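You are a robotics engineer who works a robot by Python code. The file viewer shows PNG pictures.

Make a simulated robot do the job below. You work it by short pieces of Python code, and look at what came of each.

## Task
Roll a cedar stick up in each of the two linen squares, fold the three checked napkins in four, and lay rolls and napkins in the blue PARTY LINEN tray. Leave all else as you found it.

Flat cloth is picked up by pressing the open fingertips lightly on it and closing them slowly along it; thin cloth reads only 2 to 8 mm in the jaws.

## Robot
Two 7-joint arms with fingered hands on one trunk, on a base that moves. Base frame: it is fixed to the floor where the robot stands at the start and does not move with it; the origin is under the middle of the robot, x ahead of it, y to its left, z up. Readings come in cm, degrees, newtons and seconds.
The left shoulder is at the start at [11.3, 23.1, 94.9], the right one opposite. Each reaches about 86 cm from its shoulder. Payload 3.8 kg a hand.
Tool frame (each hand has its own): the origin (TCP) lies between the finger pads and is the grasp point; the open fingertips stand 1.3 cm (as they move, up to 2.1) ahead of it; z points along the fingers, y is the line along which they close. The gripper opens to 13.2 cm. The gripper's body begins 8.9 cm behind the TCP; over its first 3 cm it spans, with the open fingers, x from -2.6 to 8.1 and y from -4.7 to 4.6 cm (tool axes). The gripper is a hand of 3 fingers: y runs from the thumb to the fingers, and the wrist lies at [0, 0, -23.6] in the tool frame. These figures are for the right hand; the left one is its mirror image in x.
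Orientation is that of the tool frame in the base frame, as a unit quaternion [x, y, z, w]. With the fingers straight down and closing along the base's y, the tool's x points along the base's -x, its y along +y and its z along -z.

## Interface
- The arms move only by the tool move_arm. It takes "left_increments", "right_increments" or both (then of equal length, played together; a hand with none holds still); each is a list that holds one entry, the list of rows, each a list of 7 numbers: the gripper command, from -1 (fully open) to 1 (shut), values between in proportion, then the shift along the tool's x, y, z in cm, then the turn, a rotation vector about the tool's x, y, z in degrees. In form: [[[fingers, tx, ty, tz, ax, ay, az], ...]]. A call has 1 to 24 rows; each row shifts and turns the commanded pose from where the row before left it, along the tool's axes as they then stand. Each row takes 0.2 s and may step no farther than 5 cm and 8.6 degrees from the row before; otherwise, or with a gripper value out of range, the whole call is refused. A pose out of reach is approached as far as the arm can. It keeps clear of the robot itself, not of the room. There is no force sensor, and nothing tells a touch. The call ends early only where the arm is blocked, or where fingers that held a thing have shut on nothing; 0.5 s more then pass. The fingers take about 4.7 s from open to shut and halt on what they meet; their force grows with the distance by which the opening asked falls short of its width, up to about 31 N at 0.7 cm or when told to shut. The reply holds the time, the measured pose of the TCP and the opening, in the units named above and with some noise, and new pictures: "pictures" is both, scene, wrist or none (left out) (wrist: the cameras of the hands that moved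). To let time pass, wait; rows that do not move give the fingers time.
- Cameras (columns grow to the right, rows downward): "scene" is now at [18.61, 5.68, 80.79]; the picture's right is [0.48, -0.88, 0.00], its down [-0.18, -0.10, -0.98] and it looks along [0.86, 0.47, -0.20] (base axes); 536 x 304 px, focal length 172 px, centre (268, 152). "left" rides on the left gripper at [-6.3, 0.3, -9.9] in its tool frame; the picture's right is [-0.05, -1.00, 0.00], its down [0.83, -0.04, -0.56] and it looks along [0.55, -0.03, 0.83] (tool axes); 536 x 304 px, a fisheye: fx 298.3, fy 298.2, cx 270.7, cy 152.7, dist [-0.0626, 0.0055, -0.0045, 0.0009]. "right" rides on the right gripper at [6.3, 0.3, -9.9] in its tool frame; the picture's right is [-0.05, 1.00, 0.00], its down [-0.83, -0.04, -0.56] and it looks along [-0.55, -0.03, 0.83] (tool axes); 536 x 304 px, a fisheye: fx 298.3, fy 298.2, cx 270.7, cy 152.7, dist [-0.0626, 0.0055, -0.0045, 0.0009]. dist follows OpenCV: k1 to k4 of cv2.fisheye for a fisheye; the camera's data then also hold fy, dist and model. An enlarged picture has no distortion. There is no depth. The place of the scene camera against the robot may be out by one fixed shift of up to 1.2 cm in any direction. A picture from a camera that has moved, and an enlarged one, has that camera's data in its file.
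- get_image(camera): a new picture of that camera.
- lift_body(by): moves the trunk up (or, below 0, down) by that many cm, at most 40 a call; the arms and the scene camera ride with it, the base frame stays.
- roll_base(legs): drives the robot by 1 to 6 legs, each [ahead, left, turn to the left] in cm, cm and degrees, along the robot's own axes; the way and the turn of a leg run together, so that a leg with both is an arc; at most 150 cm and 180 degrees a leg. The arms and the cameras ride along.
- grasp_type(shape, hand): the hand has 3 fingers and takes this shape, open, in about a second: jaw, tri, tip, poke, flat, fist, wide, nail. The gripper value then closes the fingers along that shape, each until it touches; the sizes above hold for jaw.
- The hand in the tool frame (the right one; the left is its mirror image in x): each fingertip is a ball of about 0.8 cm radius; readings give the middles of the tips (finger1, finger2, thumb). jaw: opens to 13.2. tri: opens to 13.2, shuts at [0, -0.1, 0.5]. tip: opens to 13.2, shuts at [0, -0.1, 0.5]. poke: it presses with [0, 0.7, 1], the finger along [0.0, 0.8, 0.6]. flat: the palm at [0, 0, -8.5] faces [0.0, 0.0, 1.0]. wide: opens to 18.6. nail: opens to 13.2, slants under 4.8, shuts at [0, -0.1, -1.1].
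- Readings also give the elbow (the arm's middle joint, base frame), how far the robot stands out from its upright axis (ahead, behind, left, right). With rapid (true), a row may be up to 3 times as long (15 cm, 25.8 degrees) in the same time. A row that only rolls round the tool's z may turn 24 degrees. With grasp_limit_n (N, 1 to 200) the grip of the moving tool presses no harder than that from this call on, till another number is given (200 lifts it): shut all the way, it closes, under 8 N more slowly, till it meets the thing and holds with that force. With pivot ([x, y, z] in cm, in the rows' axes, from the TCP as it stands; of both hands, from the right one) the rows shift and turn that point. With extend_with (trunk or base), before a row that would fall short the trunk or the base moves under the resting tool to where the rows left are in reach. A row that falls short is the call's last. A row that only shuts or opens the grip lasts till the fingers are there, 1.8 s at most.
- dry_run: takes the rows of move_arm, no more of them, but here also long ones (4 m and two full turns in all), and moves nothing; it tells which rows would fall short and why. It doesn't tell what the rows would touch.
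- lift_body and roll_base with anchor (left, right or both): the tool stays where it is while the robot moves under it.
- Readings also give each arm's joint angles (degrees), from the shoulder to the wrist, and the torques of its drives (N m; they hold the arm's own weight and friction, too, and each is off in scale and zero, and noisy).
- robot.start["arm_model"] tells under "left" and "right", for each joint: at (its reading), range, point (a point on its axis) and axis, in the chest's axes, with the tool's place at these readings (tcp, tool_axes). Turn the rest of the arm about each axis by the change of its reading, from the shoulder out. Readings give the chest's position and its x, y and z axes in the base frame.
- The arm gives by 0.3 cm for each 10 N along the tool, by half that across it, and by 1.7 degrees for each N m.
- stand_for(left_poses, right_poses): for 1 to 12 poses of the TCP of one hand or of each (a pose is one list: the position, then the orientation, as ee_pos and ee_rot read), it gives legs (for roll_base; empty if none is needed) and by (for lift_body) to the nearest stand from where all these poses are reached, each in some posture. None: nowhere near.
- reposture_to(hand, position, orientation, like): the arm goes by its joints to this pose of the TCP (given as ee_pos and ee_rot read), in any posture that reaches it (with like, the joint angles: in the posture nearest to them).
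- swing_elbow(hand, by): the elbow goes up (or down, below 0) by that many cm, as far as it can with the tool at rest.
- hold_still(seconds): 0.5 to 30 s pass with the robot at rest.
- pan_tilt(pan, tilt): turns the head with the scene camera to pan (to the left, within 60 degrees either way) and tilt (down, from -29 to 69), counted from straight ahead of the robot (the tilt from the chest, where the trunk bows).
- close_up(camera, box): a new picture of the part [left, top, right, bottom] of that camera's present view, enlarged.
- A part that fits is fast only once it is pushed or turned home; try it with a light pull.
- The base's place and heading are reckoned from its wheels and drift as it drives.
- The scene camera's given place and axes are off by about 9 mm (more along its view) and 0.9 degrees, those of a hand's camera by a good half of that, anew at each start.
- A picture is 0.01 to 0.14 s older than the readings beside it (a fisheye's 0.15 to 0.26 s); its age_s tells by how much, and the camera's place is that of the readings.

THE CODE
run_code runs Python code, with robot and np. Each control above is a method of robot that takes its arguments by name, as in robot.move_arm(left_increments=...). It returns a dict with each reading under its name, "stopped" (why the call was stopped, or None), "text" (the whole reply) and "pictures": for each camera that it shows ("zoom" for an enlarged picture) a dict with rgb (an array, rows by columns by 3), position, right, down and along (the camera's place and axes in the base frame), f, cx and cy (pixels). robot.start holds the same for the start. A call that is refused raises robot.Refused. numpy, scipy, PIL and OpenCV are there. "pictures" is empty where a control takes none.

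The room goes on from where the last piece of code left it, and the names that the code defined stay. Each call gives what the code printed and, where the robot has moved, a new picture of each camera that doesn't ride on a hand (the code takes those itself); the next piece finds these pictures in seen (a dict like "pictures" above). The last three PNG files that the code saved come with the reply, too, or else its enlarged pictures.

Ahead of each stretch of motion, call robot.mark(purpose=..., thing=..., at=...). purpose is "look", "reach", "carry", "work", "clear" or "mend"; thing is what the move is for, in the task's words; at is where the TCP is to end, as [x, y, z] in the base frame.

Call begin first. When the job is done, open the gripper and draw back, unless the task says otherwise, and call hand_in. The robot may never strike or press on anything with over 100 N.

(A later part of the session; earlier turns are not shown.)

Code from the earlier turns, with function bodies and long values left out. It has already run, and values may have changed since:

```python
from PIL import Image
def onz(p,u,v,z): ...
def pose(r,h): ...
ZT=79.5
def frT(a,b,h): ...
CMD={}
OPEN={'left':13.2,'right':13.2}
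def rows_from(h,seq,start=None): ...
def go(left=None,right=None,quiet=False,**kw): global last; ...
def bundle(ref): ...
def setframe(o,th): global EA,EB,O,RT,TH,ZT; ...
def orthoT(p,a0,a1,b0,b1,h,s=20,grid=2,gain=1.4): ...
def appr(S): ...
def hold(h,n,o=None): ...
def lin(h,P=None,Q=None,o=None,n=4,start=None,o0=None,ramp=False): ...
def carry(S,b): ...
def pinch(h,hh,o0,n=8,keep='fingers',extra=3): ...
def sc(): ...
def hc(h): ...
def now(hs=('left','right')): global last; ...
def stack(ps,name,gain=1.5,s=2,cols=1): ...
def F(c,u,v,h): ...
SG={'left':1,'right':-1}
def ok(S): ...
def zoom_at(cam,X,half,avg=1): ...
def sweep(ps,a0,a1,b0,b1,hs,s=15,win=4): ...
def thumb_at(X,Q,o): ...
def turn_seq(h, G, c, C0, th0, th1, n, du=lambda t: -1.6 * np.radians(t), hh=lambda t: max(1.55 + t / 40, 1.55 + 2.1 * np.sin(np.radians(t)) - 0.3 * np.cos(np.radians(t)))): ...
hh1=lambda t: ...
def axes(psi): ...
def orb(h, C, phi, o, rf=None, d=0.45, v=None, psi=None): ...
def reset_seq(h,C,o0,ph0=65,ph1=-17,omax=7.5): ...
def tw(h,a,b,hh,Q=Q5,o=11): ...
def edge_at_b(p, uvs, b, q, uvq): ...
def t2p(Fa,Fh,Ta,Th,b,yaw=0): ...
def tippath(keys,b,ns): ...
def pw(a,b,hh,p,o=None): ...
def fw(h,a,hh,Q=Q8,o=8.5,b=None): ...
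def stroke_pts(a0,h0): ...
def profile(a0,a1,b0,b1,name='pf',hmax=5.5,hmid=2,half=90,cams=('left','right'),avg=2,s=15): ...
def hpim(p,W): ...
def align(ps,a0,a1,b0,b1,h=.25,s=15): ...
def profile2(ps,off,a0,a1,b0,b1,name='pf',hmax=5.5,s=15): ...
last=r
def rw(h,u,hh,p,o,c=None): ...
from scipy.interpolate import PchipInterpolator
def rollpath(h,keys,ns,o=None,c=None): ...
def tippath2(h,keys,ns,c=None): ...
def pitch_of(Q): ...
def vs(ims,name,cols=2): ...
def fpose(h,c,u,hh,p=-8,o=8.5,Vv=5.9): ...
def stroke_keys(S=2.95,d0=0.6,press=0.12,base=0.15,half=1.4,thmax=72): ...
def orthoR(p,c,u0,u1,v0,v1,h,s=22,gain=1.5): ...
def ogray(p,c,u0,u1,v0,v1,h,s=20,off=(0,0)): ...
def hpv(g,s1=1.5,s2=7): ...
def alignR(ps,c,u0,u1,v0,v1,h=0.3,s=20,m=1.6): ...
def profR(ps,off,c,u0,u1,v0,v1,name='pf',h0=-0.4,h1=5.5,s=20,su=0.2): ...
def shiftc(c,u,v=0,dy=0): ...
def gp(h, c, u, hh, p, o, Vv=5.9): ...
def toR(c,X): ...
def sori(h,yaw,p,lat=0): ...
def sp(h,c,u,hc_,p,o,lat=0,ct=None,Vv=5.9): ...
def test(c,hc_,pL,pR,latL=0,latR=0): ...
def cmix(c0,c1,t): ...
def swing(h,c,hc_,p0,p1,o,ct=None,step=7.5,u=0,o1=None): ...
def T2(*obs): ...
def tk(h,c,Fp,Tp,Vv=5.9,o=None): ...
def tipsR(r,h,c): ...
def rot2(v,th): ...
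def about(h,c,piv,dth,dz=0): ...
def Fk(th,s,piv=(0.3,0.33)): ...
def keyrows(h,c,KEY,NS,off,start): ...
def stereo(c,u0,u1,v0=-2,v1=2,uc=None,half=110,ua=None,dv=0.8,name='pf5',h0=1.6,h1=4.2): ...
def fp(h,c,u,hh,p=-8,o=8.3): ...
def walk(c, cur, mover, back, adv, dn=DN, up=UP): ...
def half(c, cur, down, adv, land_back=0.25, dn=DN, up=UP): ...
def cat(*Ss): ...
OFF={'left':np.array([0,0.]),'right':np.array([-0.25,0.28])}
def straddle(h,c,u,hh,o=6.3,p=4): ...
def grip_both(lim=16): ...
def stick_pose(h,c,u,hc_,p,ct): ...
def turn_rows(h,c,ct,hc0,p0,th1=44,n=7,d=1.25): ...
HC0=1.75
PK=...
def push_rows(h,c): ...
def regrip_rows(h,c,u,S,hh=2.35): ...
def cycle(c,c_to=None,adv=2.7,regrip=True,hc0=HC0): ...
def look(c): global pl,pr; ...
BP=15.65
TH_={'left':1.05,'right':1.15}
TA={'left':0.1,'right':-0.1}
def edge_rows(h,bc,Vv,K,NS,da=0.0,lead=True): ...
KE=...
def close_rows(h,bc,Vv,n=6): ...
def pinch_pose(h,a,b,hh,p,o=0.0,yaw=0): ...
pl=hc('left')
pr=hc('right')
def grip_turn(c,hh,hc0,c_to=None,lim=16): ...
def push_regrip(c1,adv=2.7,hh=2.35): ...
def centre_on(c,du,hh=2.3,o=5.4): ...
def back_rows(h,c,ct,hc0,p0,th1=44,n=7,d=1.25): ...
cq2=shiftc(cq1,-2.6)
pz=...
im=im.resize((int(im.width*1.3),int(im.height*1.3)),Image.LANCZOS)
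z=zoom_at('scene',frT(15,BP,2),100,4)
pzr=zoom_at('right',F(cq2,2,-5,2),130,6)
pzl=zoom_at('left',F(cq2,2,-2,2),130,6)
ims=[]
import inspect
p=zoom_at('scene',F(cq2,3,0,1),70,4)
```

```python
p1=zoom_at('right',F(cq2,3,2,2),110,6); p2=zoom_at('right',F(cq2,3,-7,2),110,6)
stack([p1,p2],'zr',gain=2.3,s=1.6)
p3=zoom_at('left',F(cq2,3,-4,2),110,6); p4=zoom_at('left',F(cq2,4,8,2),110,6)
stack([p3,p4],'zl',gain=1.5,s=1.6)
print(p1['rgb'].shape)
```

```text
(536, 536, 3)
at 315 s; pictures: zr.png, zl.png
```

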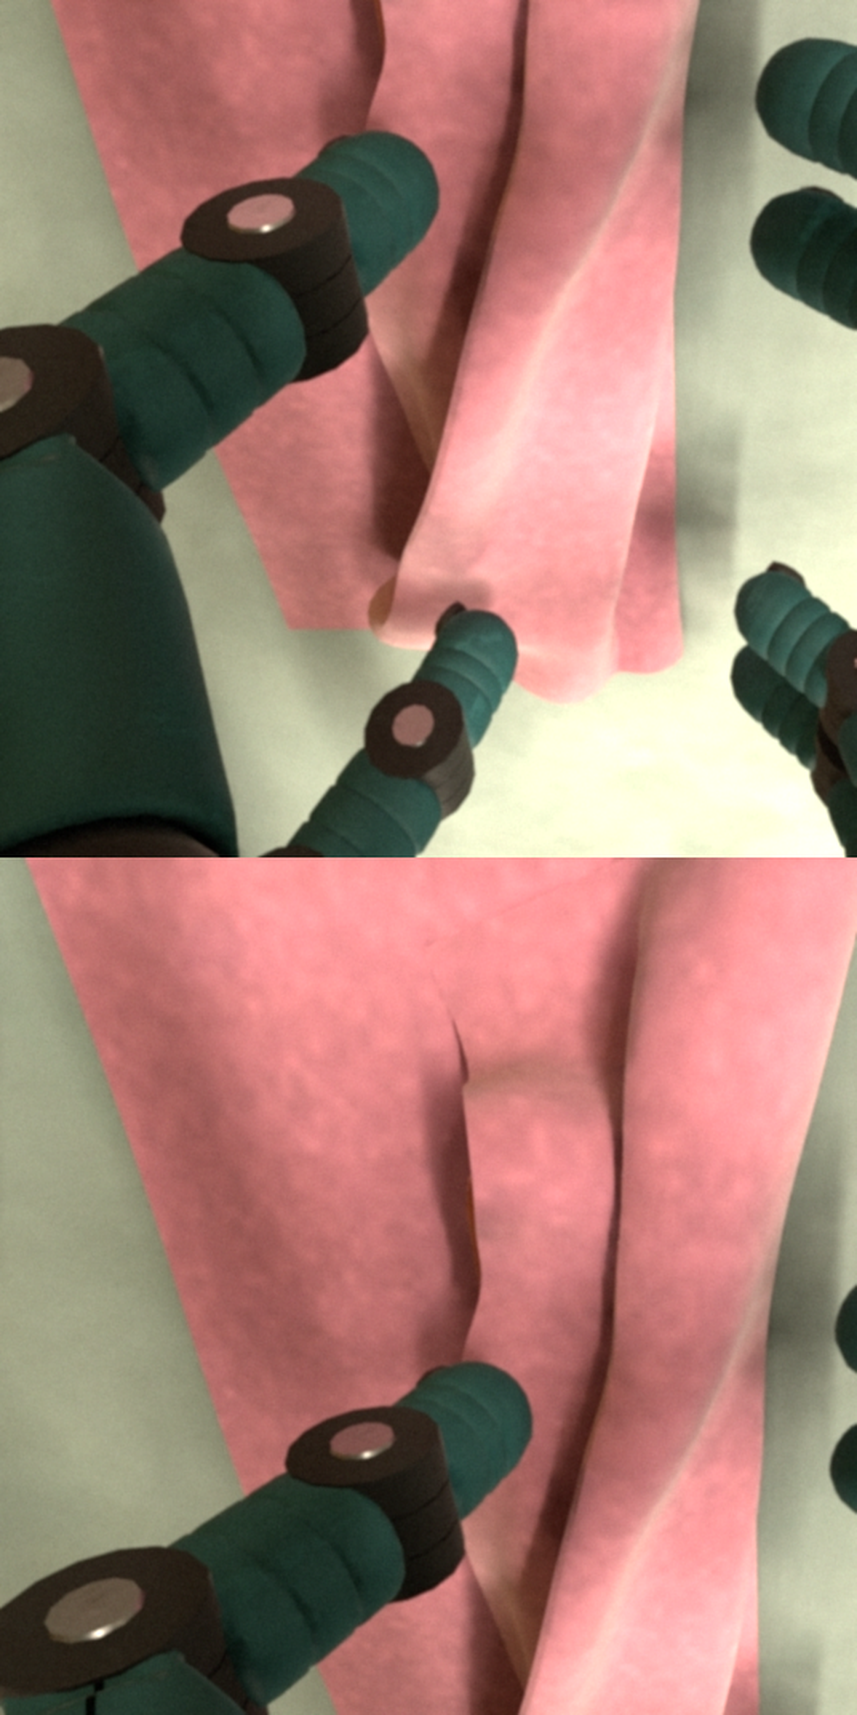

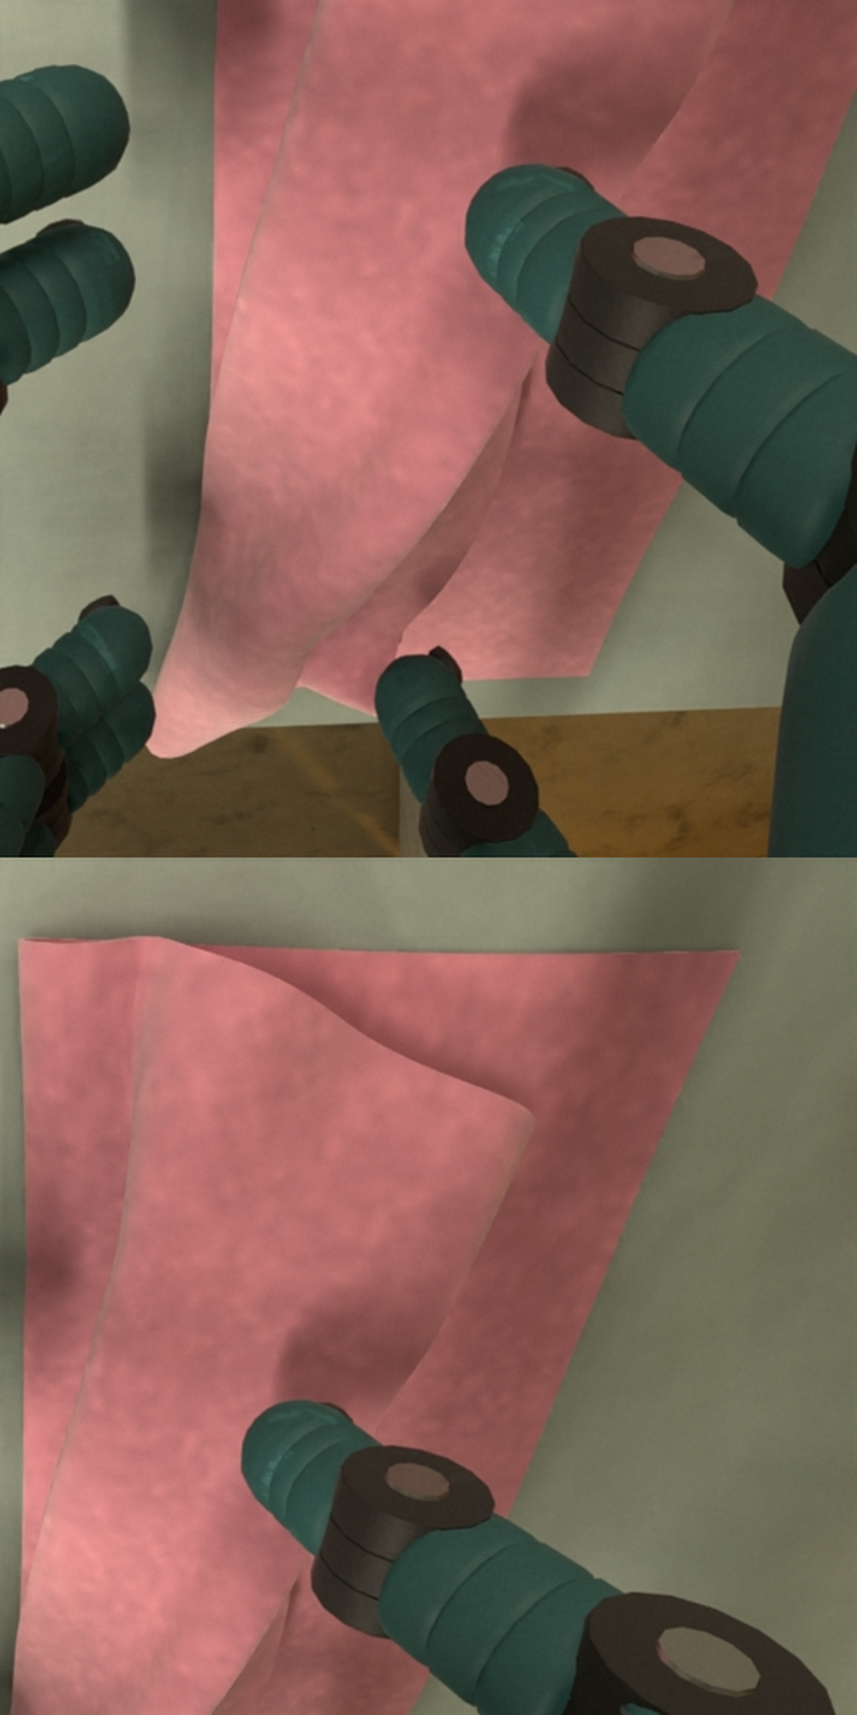

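```python
print(HC0,PK)
def pixR(p,uv,h,c): return np.round(toR(c,onz(p,uv,ZT+h)),2)
for nm,uv in dict(end_far=(467,1085-858),end_near=(600,1075-858),e1=(470,1200-858),e2=(480,1290-858),gap1=(618,1150-858),gap2=(605,1380-858),gap3=(560,1540-858)).items():
    try: print(nm,[pixR(p2,np.array(uv)/1.6,h,cq2) for h in (2.4,2.8)])
    except Exception as e: print(e); break
for h in SG: print(h,tipsR(last,h,cq2), toR(cq2,pose(last,h)[0]))
```

```text
1.75 [((-0.2, 0.25), (0.2, 0.0)), ((0.05, 0.1), (1.0, 0.3)), ((0.45, 0.05), (1.9, 0.5)), ((0.9, 0.0), (3.0, 0.7)), ((1.4, -0.02), (4.0, 0.85)), ((1.85, 0.0), (4.9, 0.9)), ((1.7, 0.9), (5.0, 1.8))]
onz() missing 1 required positional argument: 'z'
left (array([-2.88,  4.25]), array([3.33, 4.89])) [0.14 5.87 5.1 ]
right (array([-3.27,  4.43]), array([2.97, 5.11])) [-0.26 -5.98  5.24]
at 315 s; pictures: none, as the robot has not moved
```

```python
def pixR(p,uv,h,c): return np.round(toR(c,onz(p,uv[0],uv[1],ZT+h)),2)
for nm,uv in dict(end_far=(467,1085-858),end_near=(600,1075-858),e1=(470,1200-858),e2=(480,1290-858),gap1=(618,1150-858),gap2=(605,1380-858),gap3=(560,1540-858)).items():
    print(nm,[pixR(p2,np.array(uv)/1.6,h,cq2) for h in (2.8,3.2,4.0)])
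print(toR(cq2,p2['position']),toR(cq2,p4['position']))
ps_,du_=stereo(cq2,-3,10,-1.5,1.5,ua=(-1,3),h0=1.6,h1=5.5)
```

```text
end_far [array([  2.74, -10.06,   2.8 ]), array([  2.62, -10.13,   3.2 ]), array([  2.38, -10.28,   4.  ])]
end_near [array([  0.85, -10.12,   2.8 ]), array([  0.79, -10.19,   3.2 ]), array([  0.66, -10.34,   4.  ])]
e1 [array([ 2.99, -8.45,  2.8 ]), array([ 2.87, -8.57,  3.2 ]), array([ 2.61, -8.82,  4.  ])]
e2 [array([ 3.1 , -7.01,  2.8 ]), array([ 2.96, -7.18,  3.2 ]), array([ 2.7 , -7.51,  4.  ])]
gap1 [array([ 0.69, -9.1 ,  2.8 ]), array([ 0.63, -9.21,  3.2 ]), array([ 0.52, -9.41,  4.  ])]
gap2 [array([ 1.25, -5.36,  2.8 ]), array([ 1.17, -5.58,  3.2 ]), array([ 1.02, -6.01,  4.  ])]
gap3 [array([ 2.45, -1.93,  2.8 ]), array([ 2.33, -2.25,  3.2 ]), array([ 2.11, -2.89,  4.  ])]
[ -1.23 -12.56  16.09] [-1.45 12.17 14.82]
match 0.54 du -0.45
at 315 s; pictures: pf5.png
```

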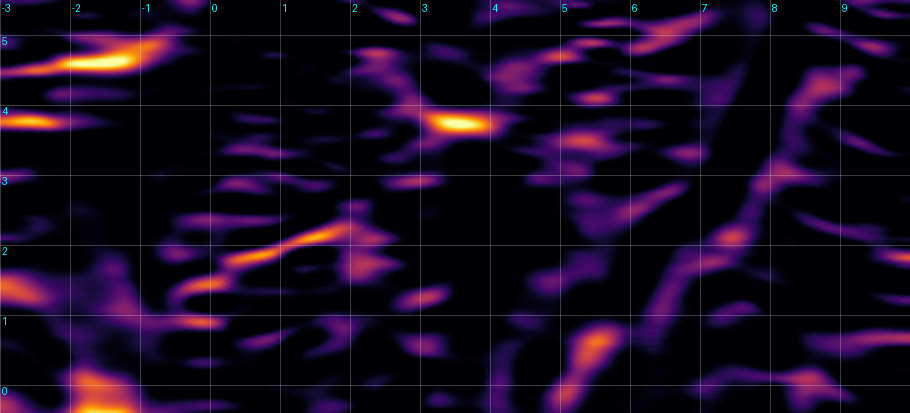

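```python
c3=shiftc(cq2,2.0,-0.9)
def FT(h,c):
    P,Q=CMD[h]; d=(OPEN[h]+1.65)/2
    f=toR(c,P+Q.apply([0,d,0.47])); t=toR(c,P+Q.apply([0,-d,0.47]))
    return f[[0,2]]-OFF[h],t[[0,2]]-OFF[h],SG[h]*(f[1]+t[1])/2
def kf(h,c,keys,ns,Vv=5.9,lead=True):
    F0,T0,V0=FT(h,c)
    K=np.array([list(F0)+list(T0)+[V0]]+[list(k)+[Vv] for k in keys],float)
    t=np.r_[0,np.cumsum(ns)]; f=PchipInterpolator(t,K); rows=[]
    for i in range(1,t[-1]+1):
        k=f(i); rows.append(tk(h,c,k[:2]+OFF[h],k[2:4]+OFF[h],k[4]))
    if lead: rows=[(P,Q,rows[min(i+1,len(rows)-1)][2]) for i,(P,Q,o) in enumerate(rows)]
    return rows
def chk(S):
    for h in S:
        rw=np.array(rows_from(h,S[h])); print(h,len(rw),'max step',np.round(np.linalg.norm(rw[:,1:4],axis=1).max(),2),np.round(np.linalg.norm(rw[:,4:],axis=1).max(),2))
    return ok(S)
print(FT('left',c3),FT('right',c3))
S=dict(left=kf('left',c3,[(-2.5,5.5,2.8,6.7),(0.7,5.0,5.1,6.9),(0.8,3.9,5.2,5.8)],[3,3,3]),
       right=kf('right',c3,[(-5.0,5.8,0.5,5.2),(-4.3,6.3,0.0,4.7),(-4.3,5.6,0.0,3.87)],[3,3,3]))
if chk(S):
    robot.mark(purpose='mend',thing='pink linen square',at=S['right'][-1][0].tolist())
    r=go(**S)
    for h in SG: print(h,tipsR(last,h,c3))
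    look(c3)
```

```text
(array([-5.12,  4.38]), array([1.12, 4.82]), np.float64(6.800000000000013)) (array([-5.12,  4.38]), array([1.12, 4.82]), np.float64(5.00000000000001))
left 9 max step 1.1 4.11
right 9 max step 0.6 5.66
left T [18.37 20.66  5.28] err [ 0.16  0.01 -0.  ] rot err 0.2 gap 3.06 q [101.2, 38.8, -102.3, 111.0, 59.9, -65.2, -75.4] 
   tips [[-1.15, 2.24, 0.53], [1.22, 2.51, 0.58], [0.06, -2.5, 0.4]] tipH [3.91 3.76 5.9 ] tq [16.51, 3.0, 5.83, 0.41, -0.36, -0.16, 0.04]
right T [13.19  8.77  5.39] err [ 0.02 -0.08 -0.06] rot err 0.5 gap 3.0 q [101.5, 36.7, -104.3, 83.1, 121.7, -72.6, -125.1] 
   tips [[1.22, 2.34, 0.52], [-1.18, 2.26, 0.65], [0.02, -2.36, 0.39]] tipH [5.79 5.65 4.13] tq [17.41, 4.71, 5.46, -1.32, 0.17, -0.12, 0.1]
t 317.0 stopped None chest [9.13, -19.44, 117.33]
left (array([1.01, 3.83]), array([5.43, 5.9 ]))
right (array([-4.56,  5.72]), array([-0.17,  4.13]))
at 317 s; pictures: scene, hands.png, ort.png
```

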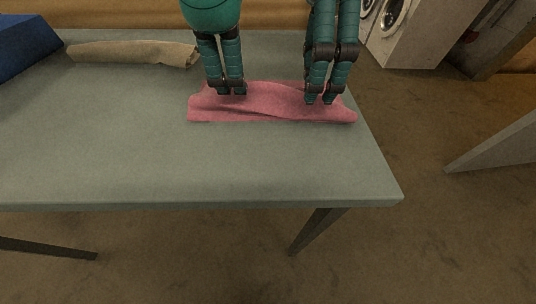

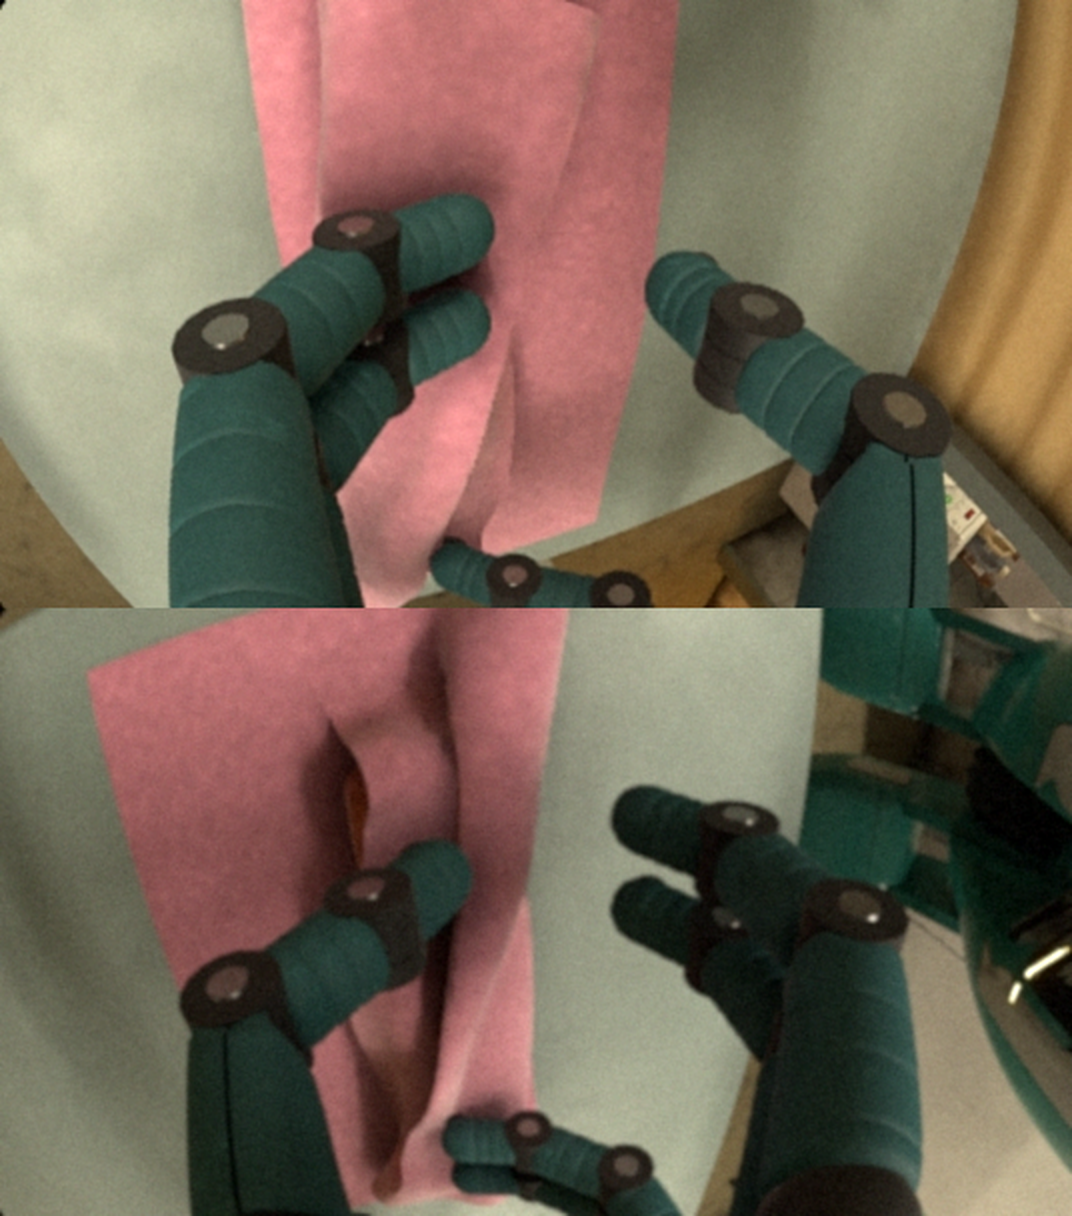

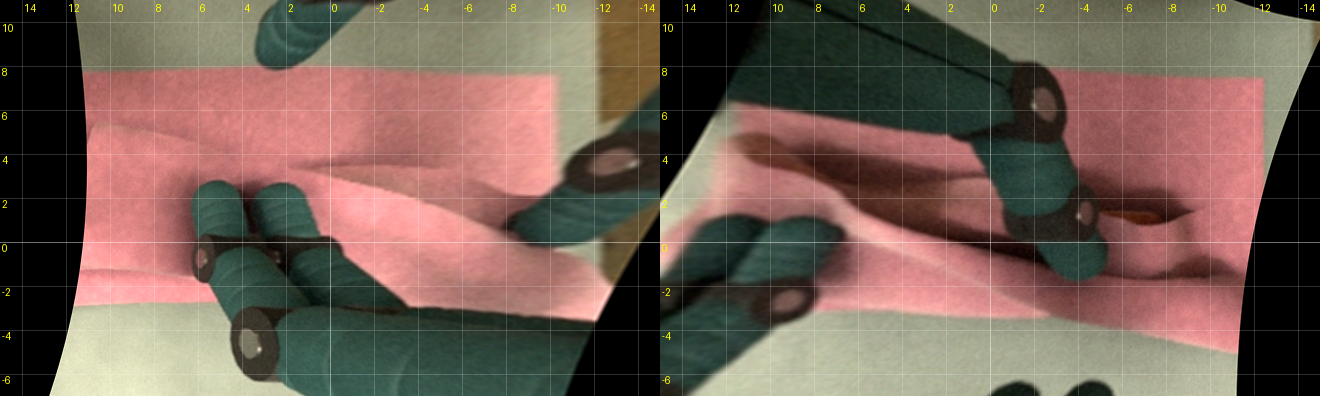

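```python
p1=zoom_at('right',F(c3,1,4,2),80,6); p2=zoom_at('right',F(c3,0.5,-6,2.5),80,6)
stack([p2,p1],'zr',gain=2.2,s=1.5)
p3=zoom_at('left',F(c3,0.5,-6,3),60,6); stack([p3],'zl',gain=1.4,s=1.6)
```

```text
at 317 s; pictures: zr.png, zl.png
```

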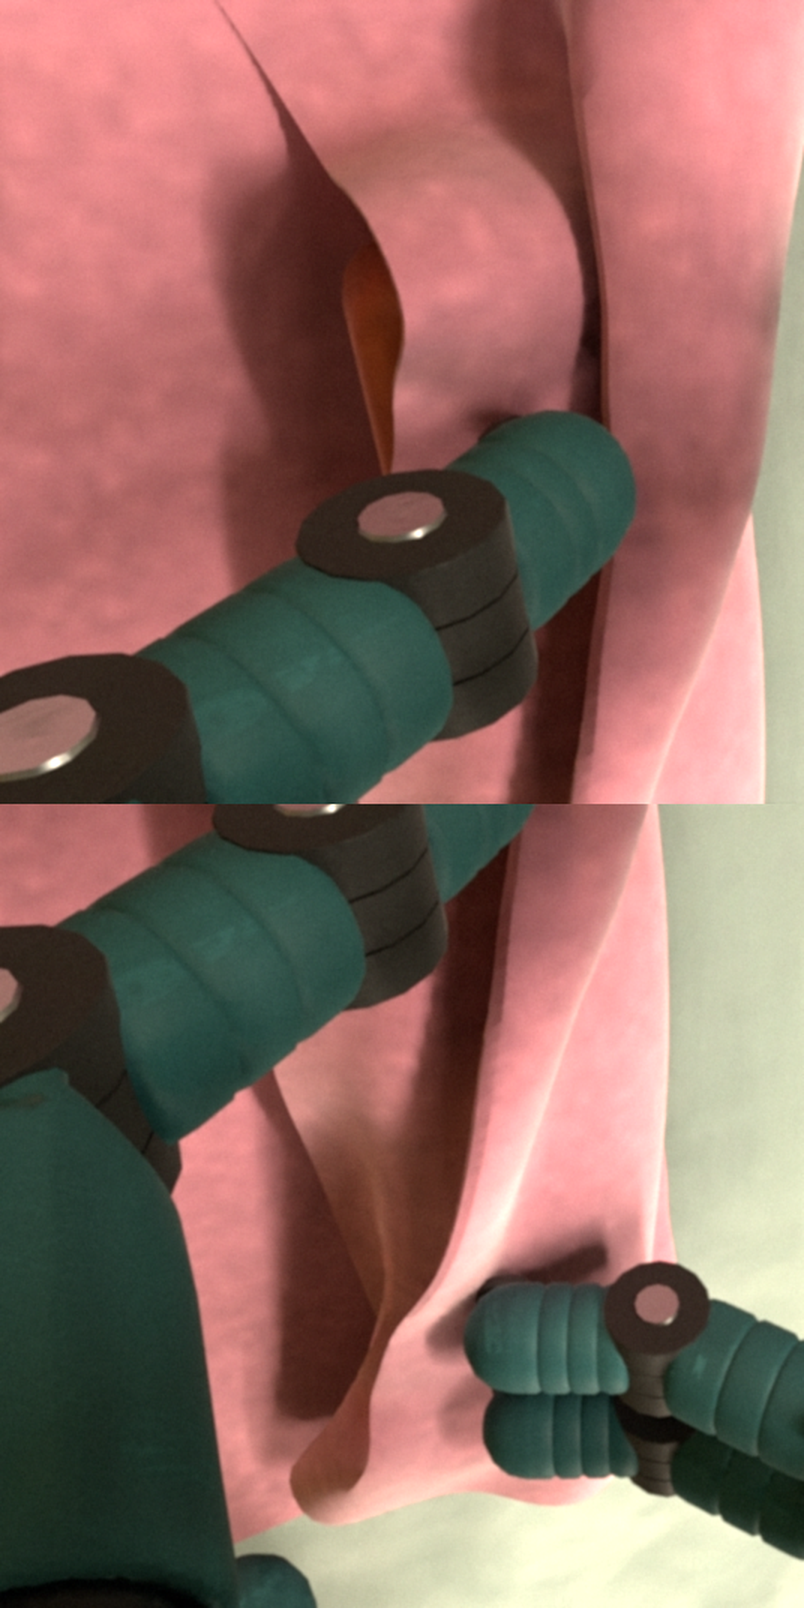

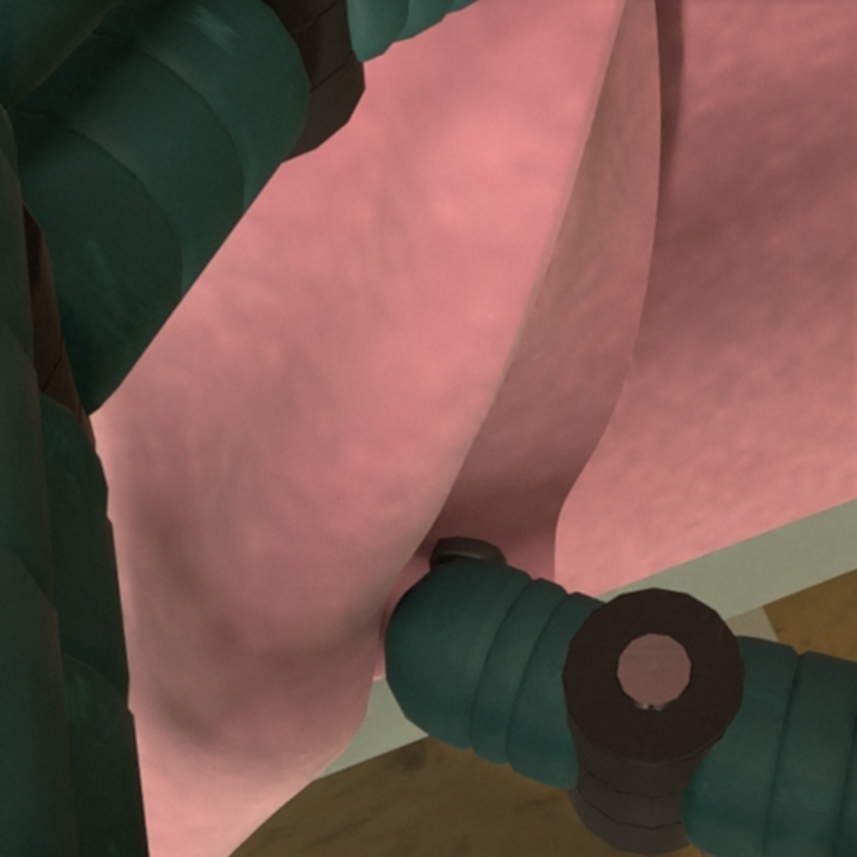

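```python
S=dict(right=kf('right',c3,[(-4.3,5.4,0.0,3.65),(-3.4,5.4,0.9,3.62),(-2.8,5.3,1.5,3.45)],[1,3,2]))
r=go(**S); print(tipsR(last,'right',c3))
look(c3)
p2=zoom_at('right',F(c3,0.5,-6,2.5),90,4); stack([p2],'zr',gain=2.2,s=1.6)
```

```text
right T [14.68  8.83  5.13] err [-0.01 -0.02  0.04] rot err 0.3 gap 2.84 q [100.4, 34.7, -103.4, 77.2, 122.3, -75.4, -128.2] 
   tips [[1.22, 2.34, 0.52], [-1.18, 2.26, 0.65], [0.09, -2.19, 0.41]] tipH [5.57 5.42 3.9 ] tq [15.55, 4.17, 4.29, -1.86, -0.15, 0.22, 0.08]
t 318.6 stopped None chest [9.06, -19.45, 117.32]
(array([-3.07,  5.49]), array([1.13, 3.9 ]))
at 319 s; pictures: scene, hands.png, ort.png, zr.png
```

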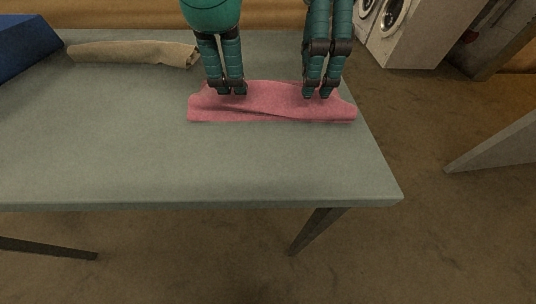

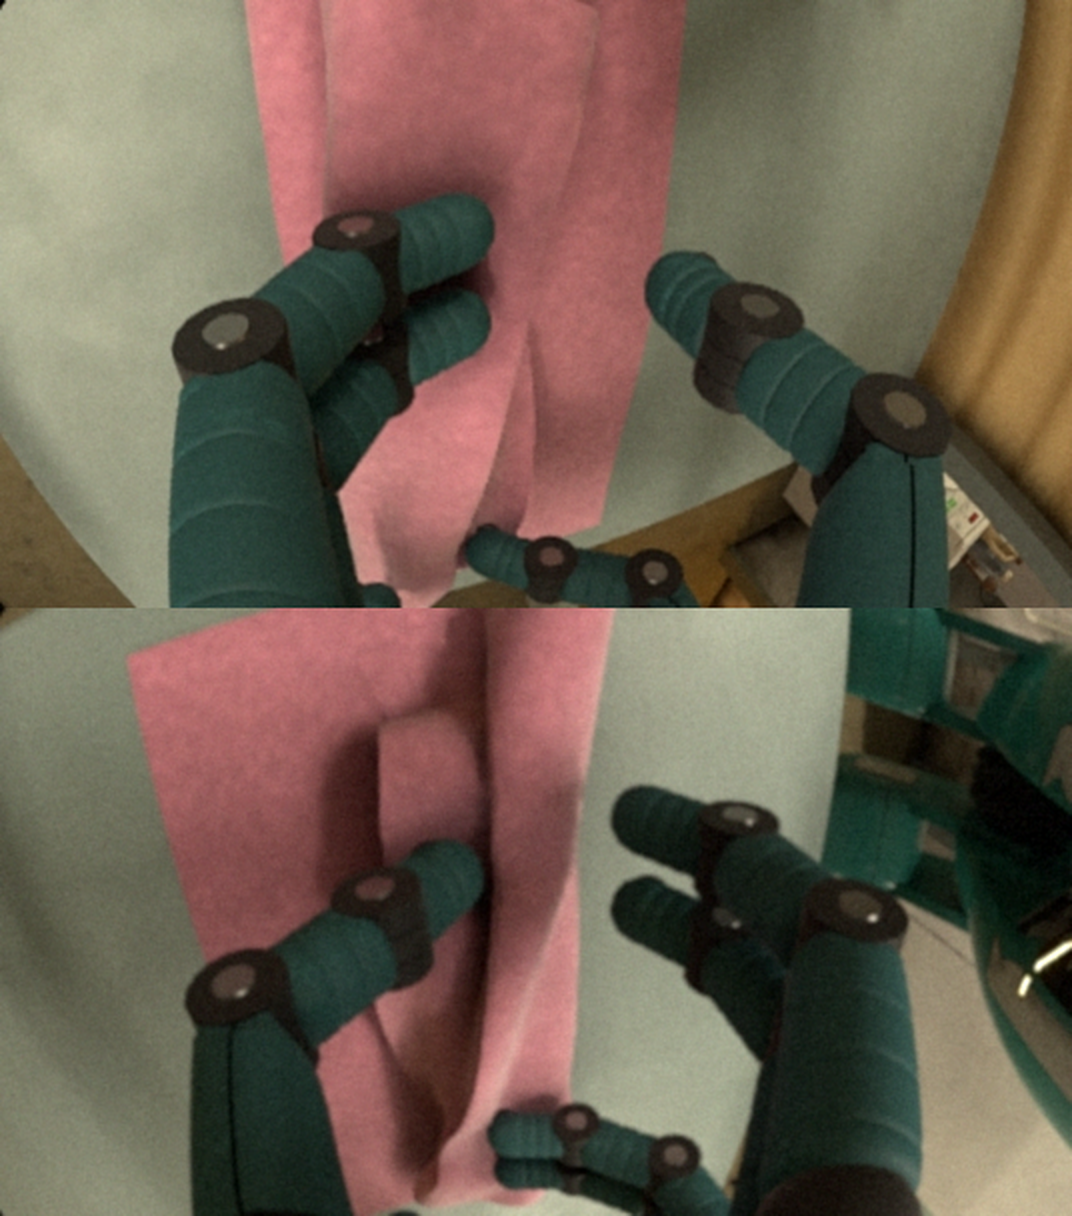

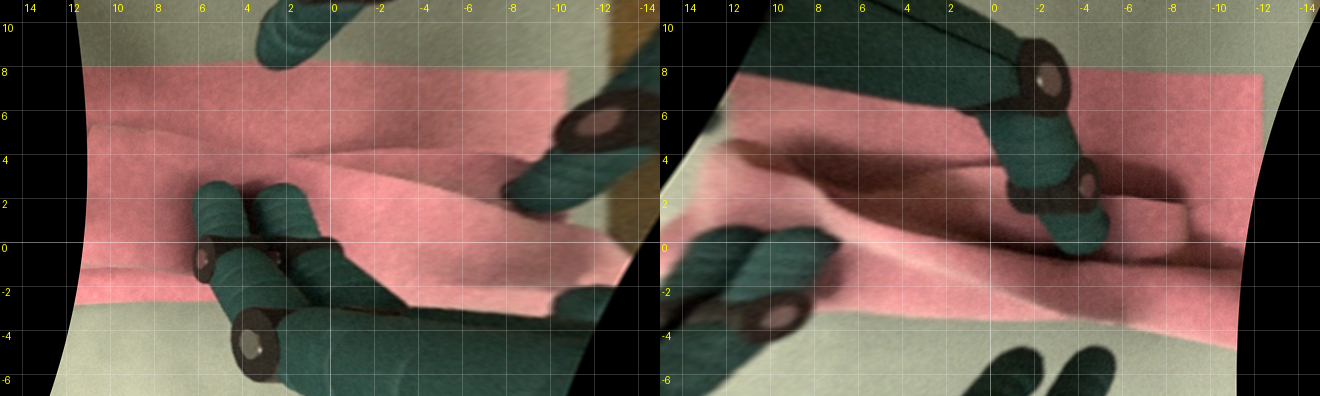

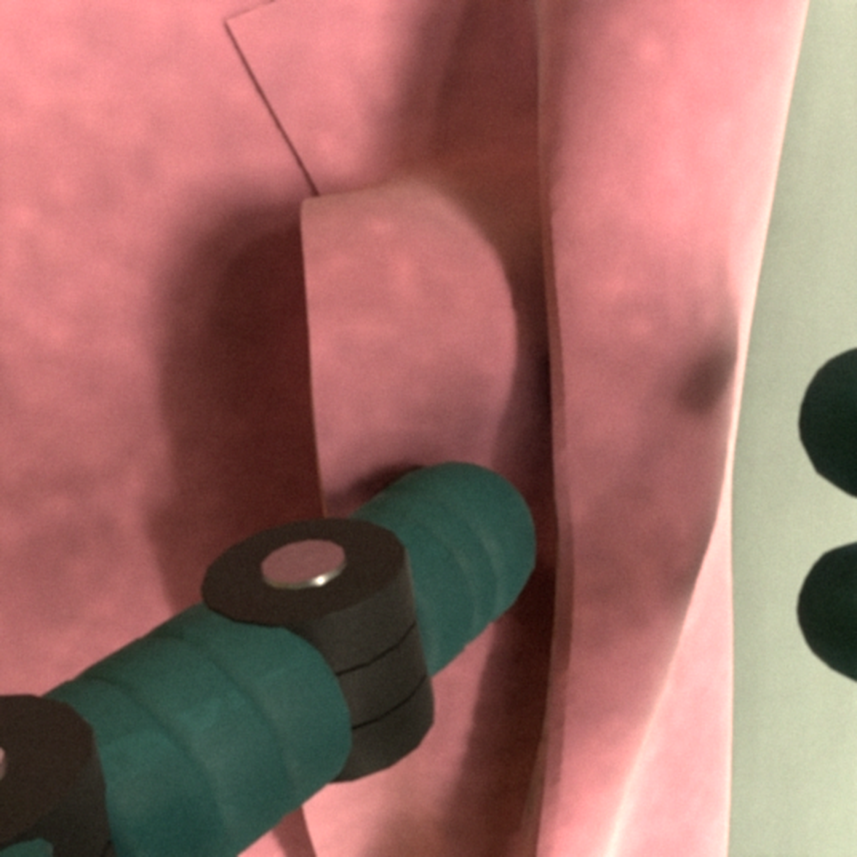

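```python
S=dict(right=kf('right',c3,[(-2.2,5.2,2.05,3.1),(-1.8,4.9,2.4,2.5),(-1.7,4.6,2.45,2.1)],[1,2,1]))
r=go(**S); print(tipsR(last,'right',c3))
look(c3)
p2=zoom_at('right',F(c3,0.0,-6,2.5),100,4); stack([p2],'zr',gain=2.2,s=1.6)
```

```text
right T [15.82  8.87  4.74] err [0.05 0.02 0.71] rot err 0.3 gap 2.92 q [96.5, 28.6, -101.3, 61.3, 127.1, -86.0, -136.9] 
   tips [[1.3, 2.42, 0.48], [-1.18, 2.26, 0.65], [-0.01, -1.55, 0.1]] tipH [5.57 5.35 3.86] tq [9.9, 2.49, 0.87, -1.76, -1.16, 1.76, 0.09]
t 319.9 stopped None chest [8.98, -19.45, 117.34]
(array([-1.88,  5.46]), array([1.69, 3.86]))
at 320 s; pictures: scene, hands.png, ort.png, zr.png
```

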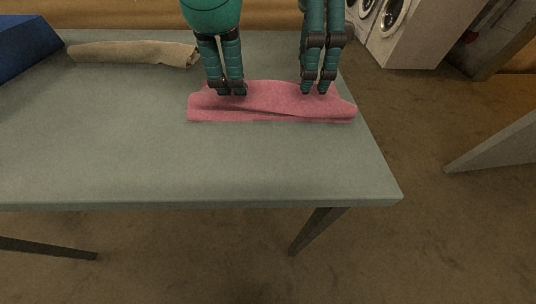

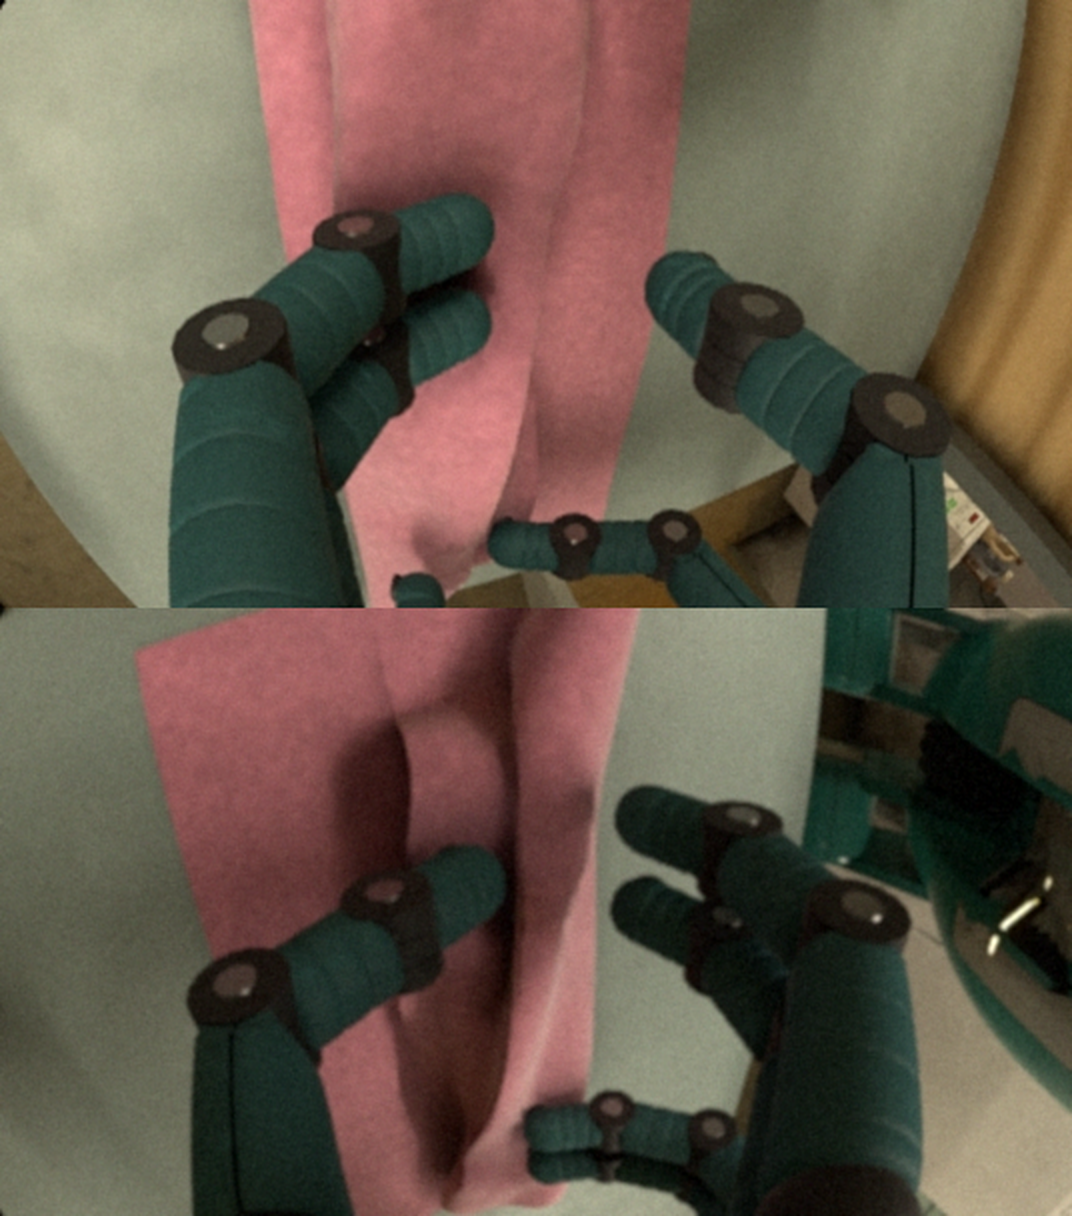

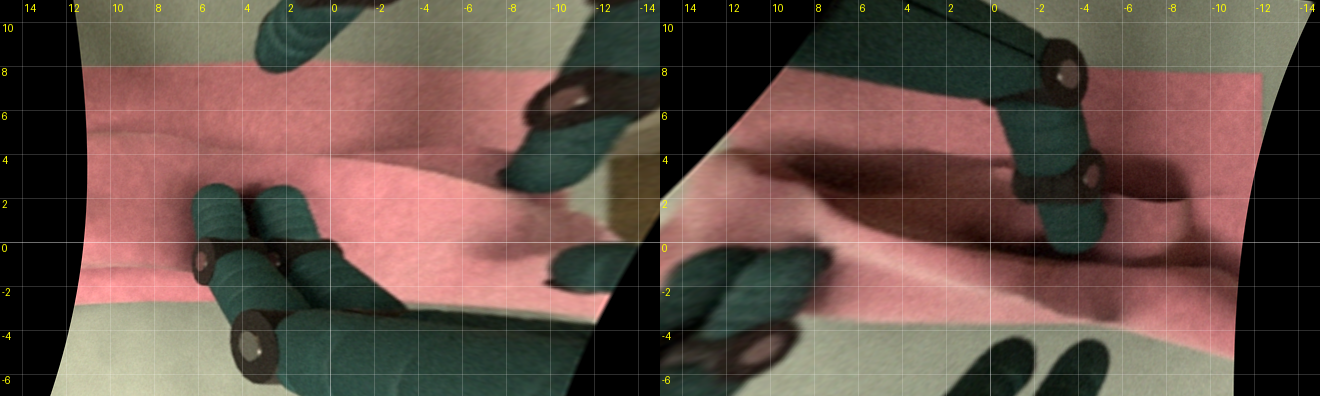

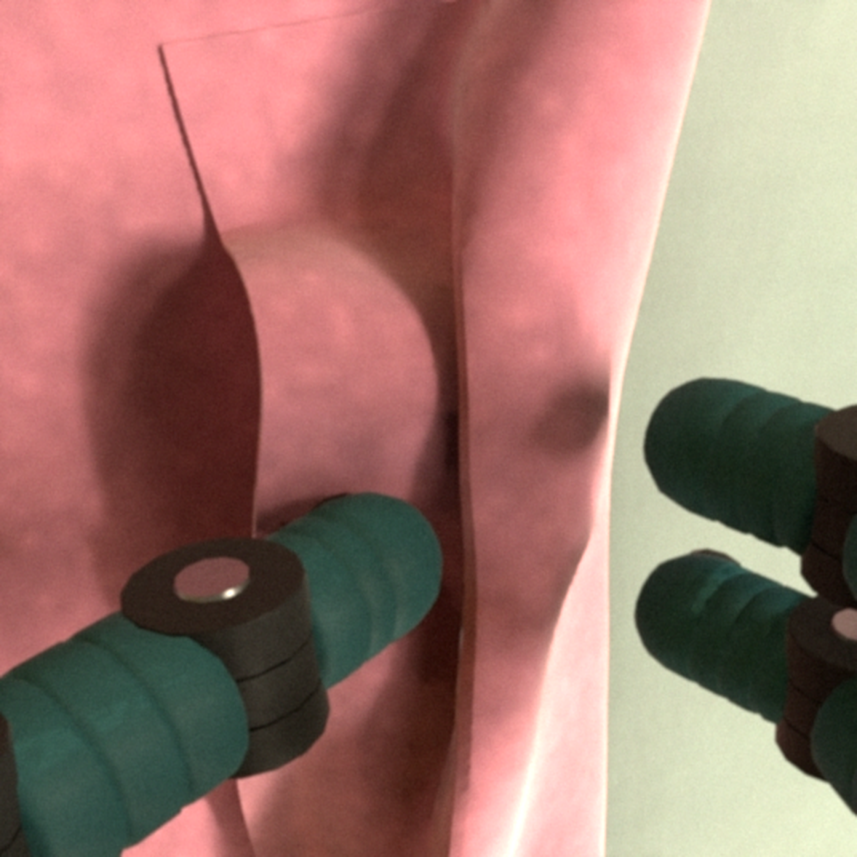

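```python
S=dict(right=kf('right',c3,[(-1.3,5.6,2.1,3.3),(-0.35,5.0,2.0,3.6)],[2,4]))
r=go(**S); print(tipsR(last,'right',c3))
look(c3)
p2=zoom_at('right',F(c3,0.0,-6,2.5),100,4); p3=zoom_at('scene',F(c3,0,-6,3),35,4); stack([p2['rgb']*1.5,p3['rgb']],'zr',gain=1.45,s=1.6)
```

```text
right T [16.3   8.87  4.88] err [ 0.08  0.02 -0.1 ] rot err 0.2 gap 1.34 q [97.2, 27.8, -102.7, 59.5, 128.4, -86.4, -137.9] 
   tips [[1.21, 1.36, 0.44], [-1.2, 1.19, 0.38], [0.04, -1.09, 0.15]] tipH [5.2  5.17 4.19] tq [18.29, 5.35, 4.64, -1.74, 0.29, -0.37, 0.1]
t 321.6 stopped None chest [9.07, -19.45, 117.34]
(array([-0.4 ,  5.18]), array([1.76, 4.19]))
at 322 s; pictures: scene, hands.png, ort.png, zr.png
```

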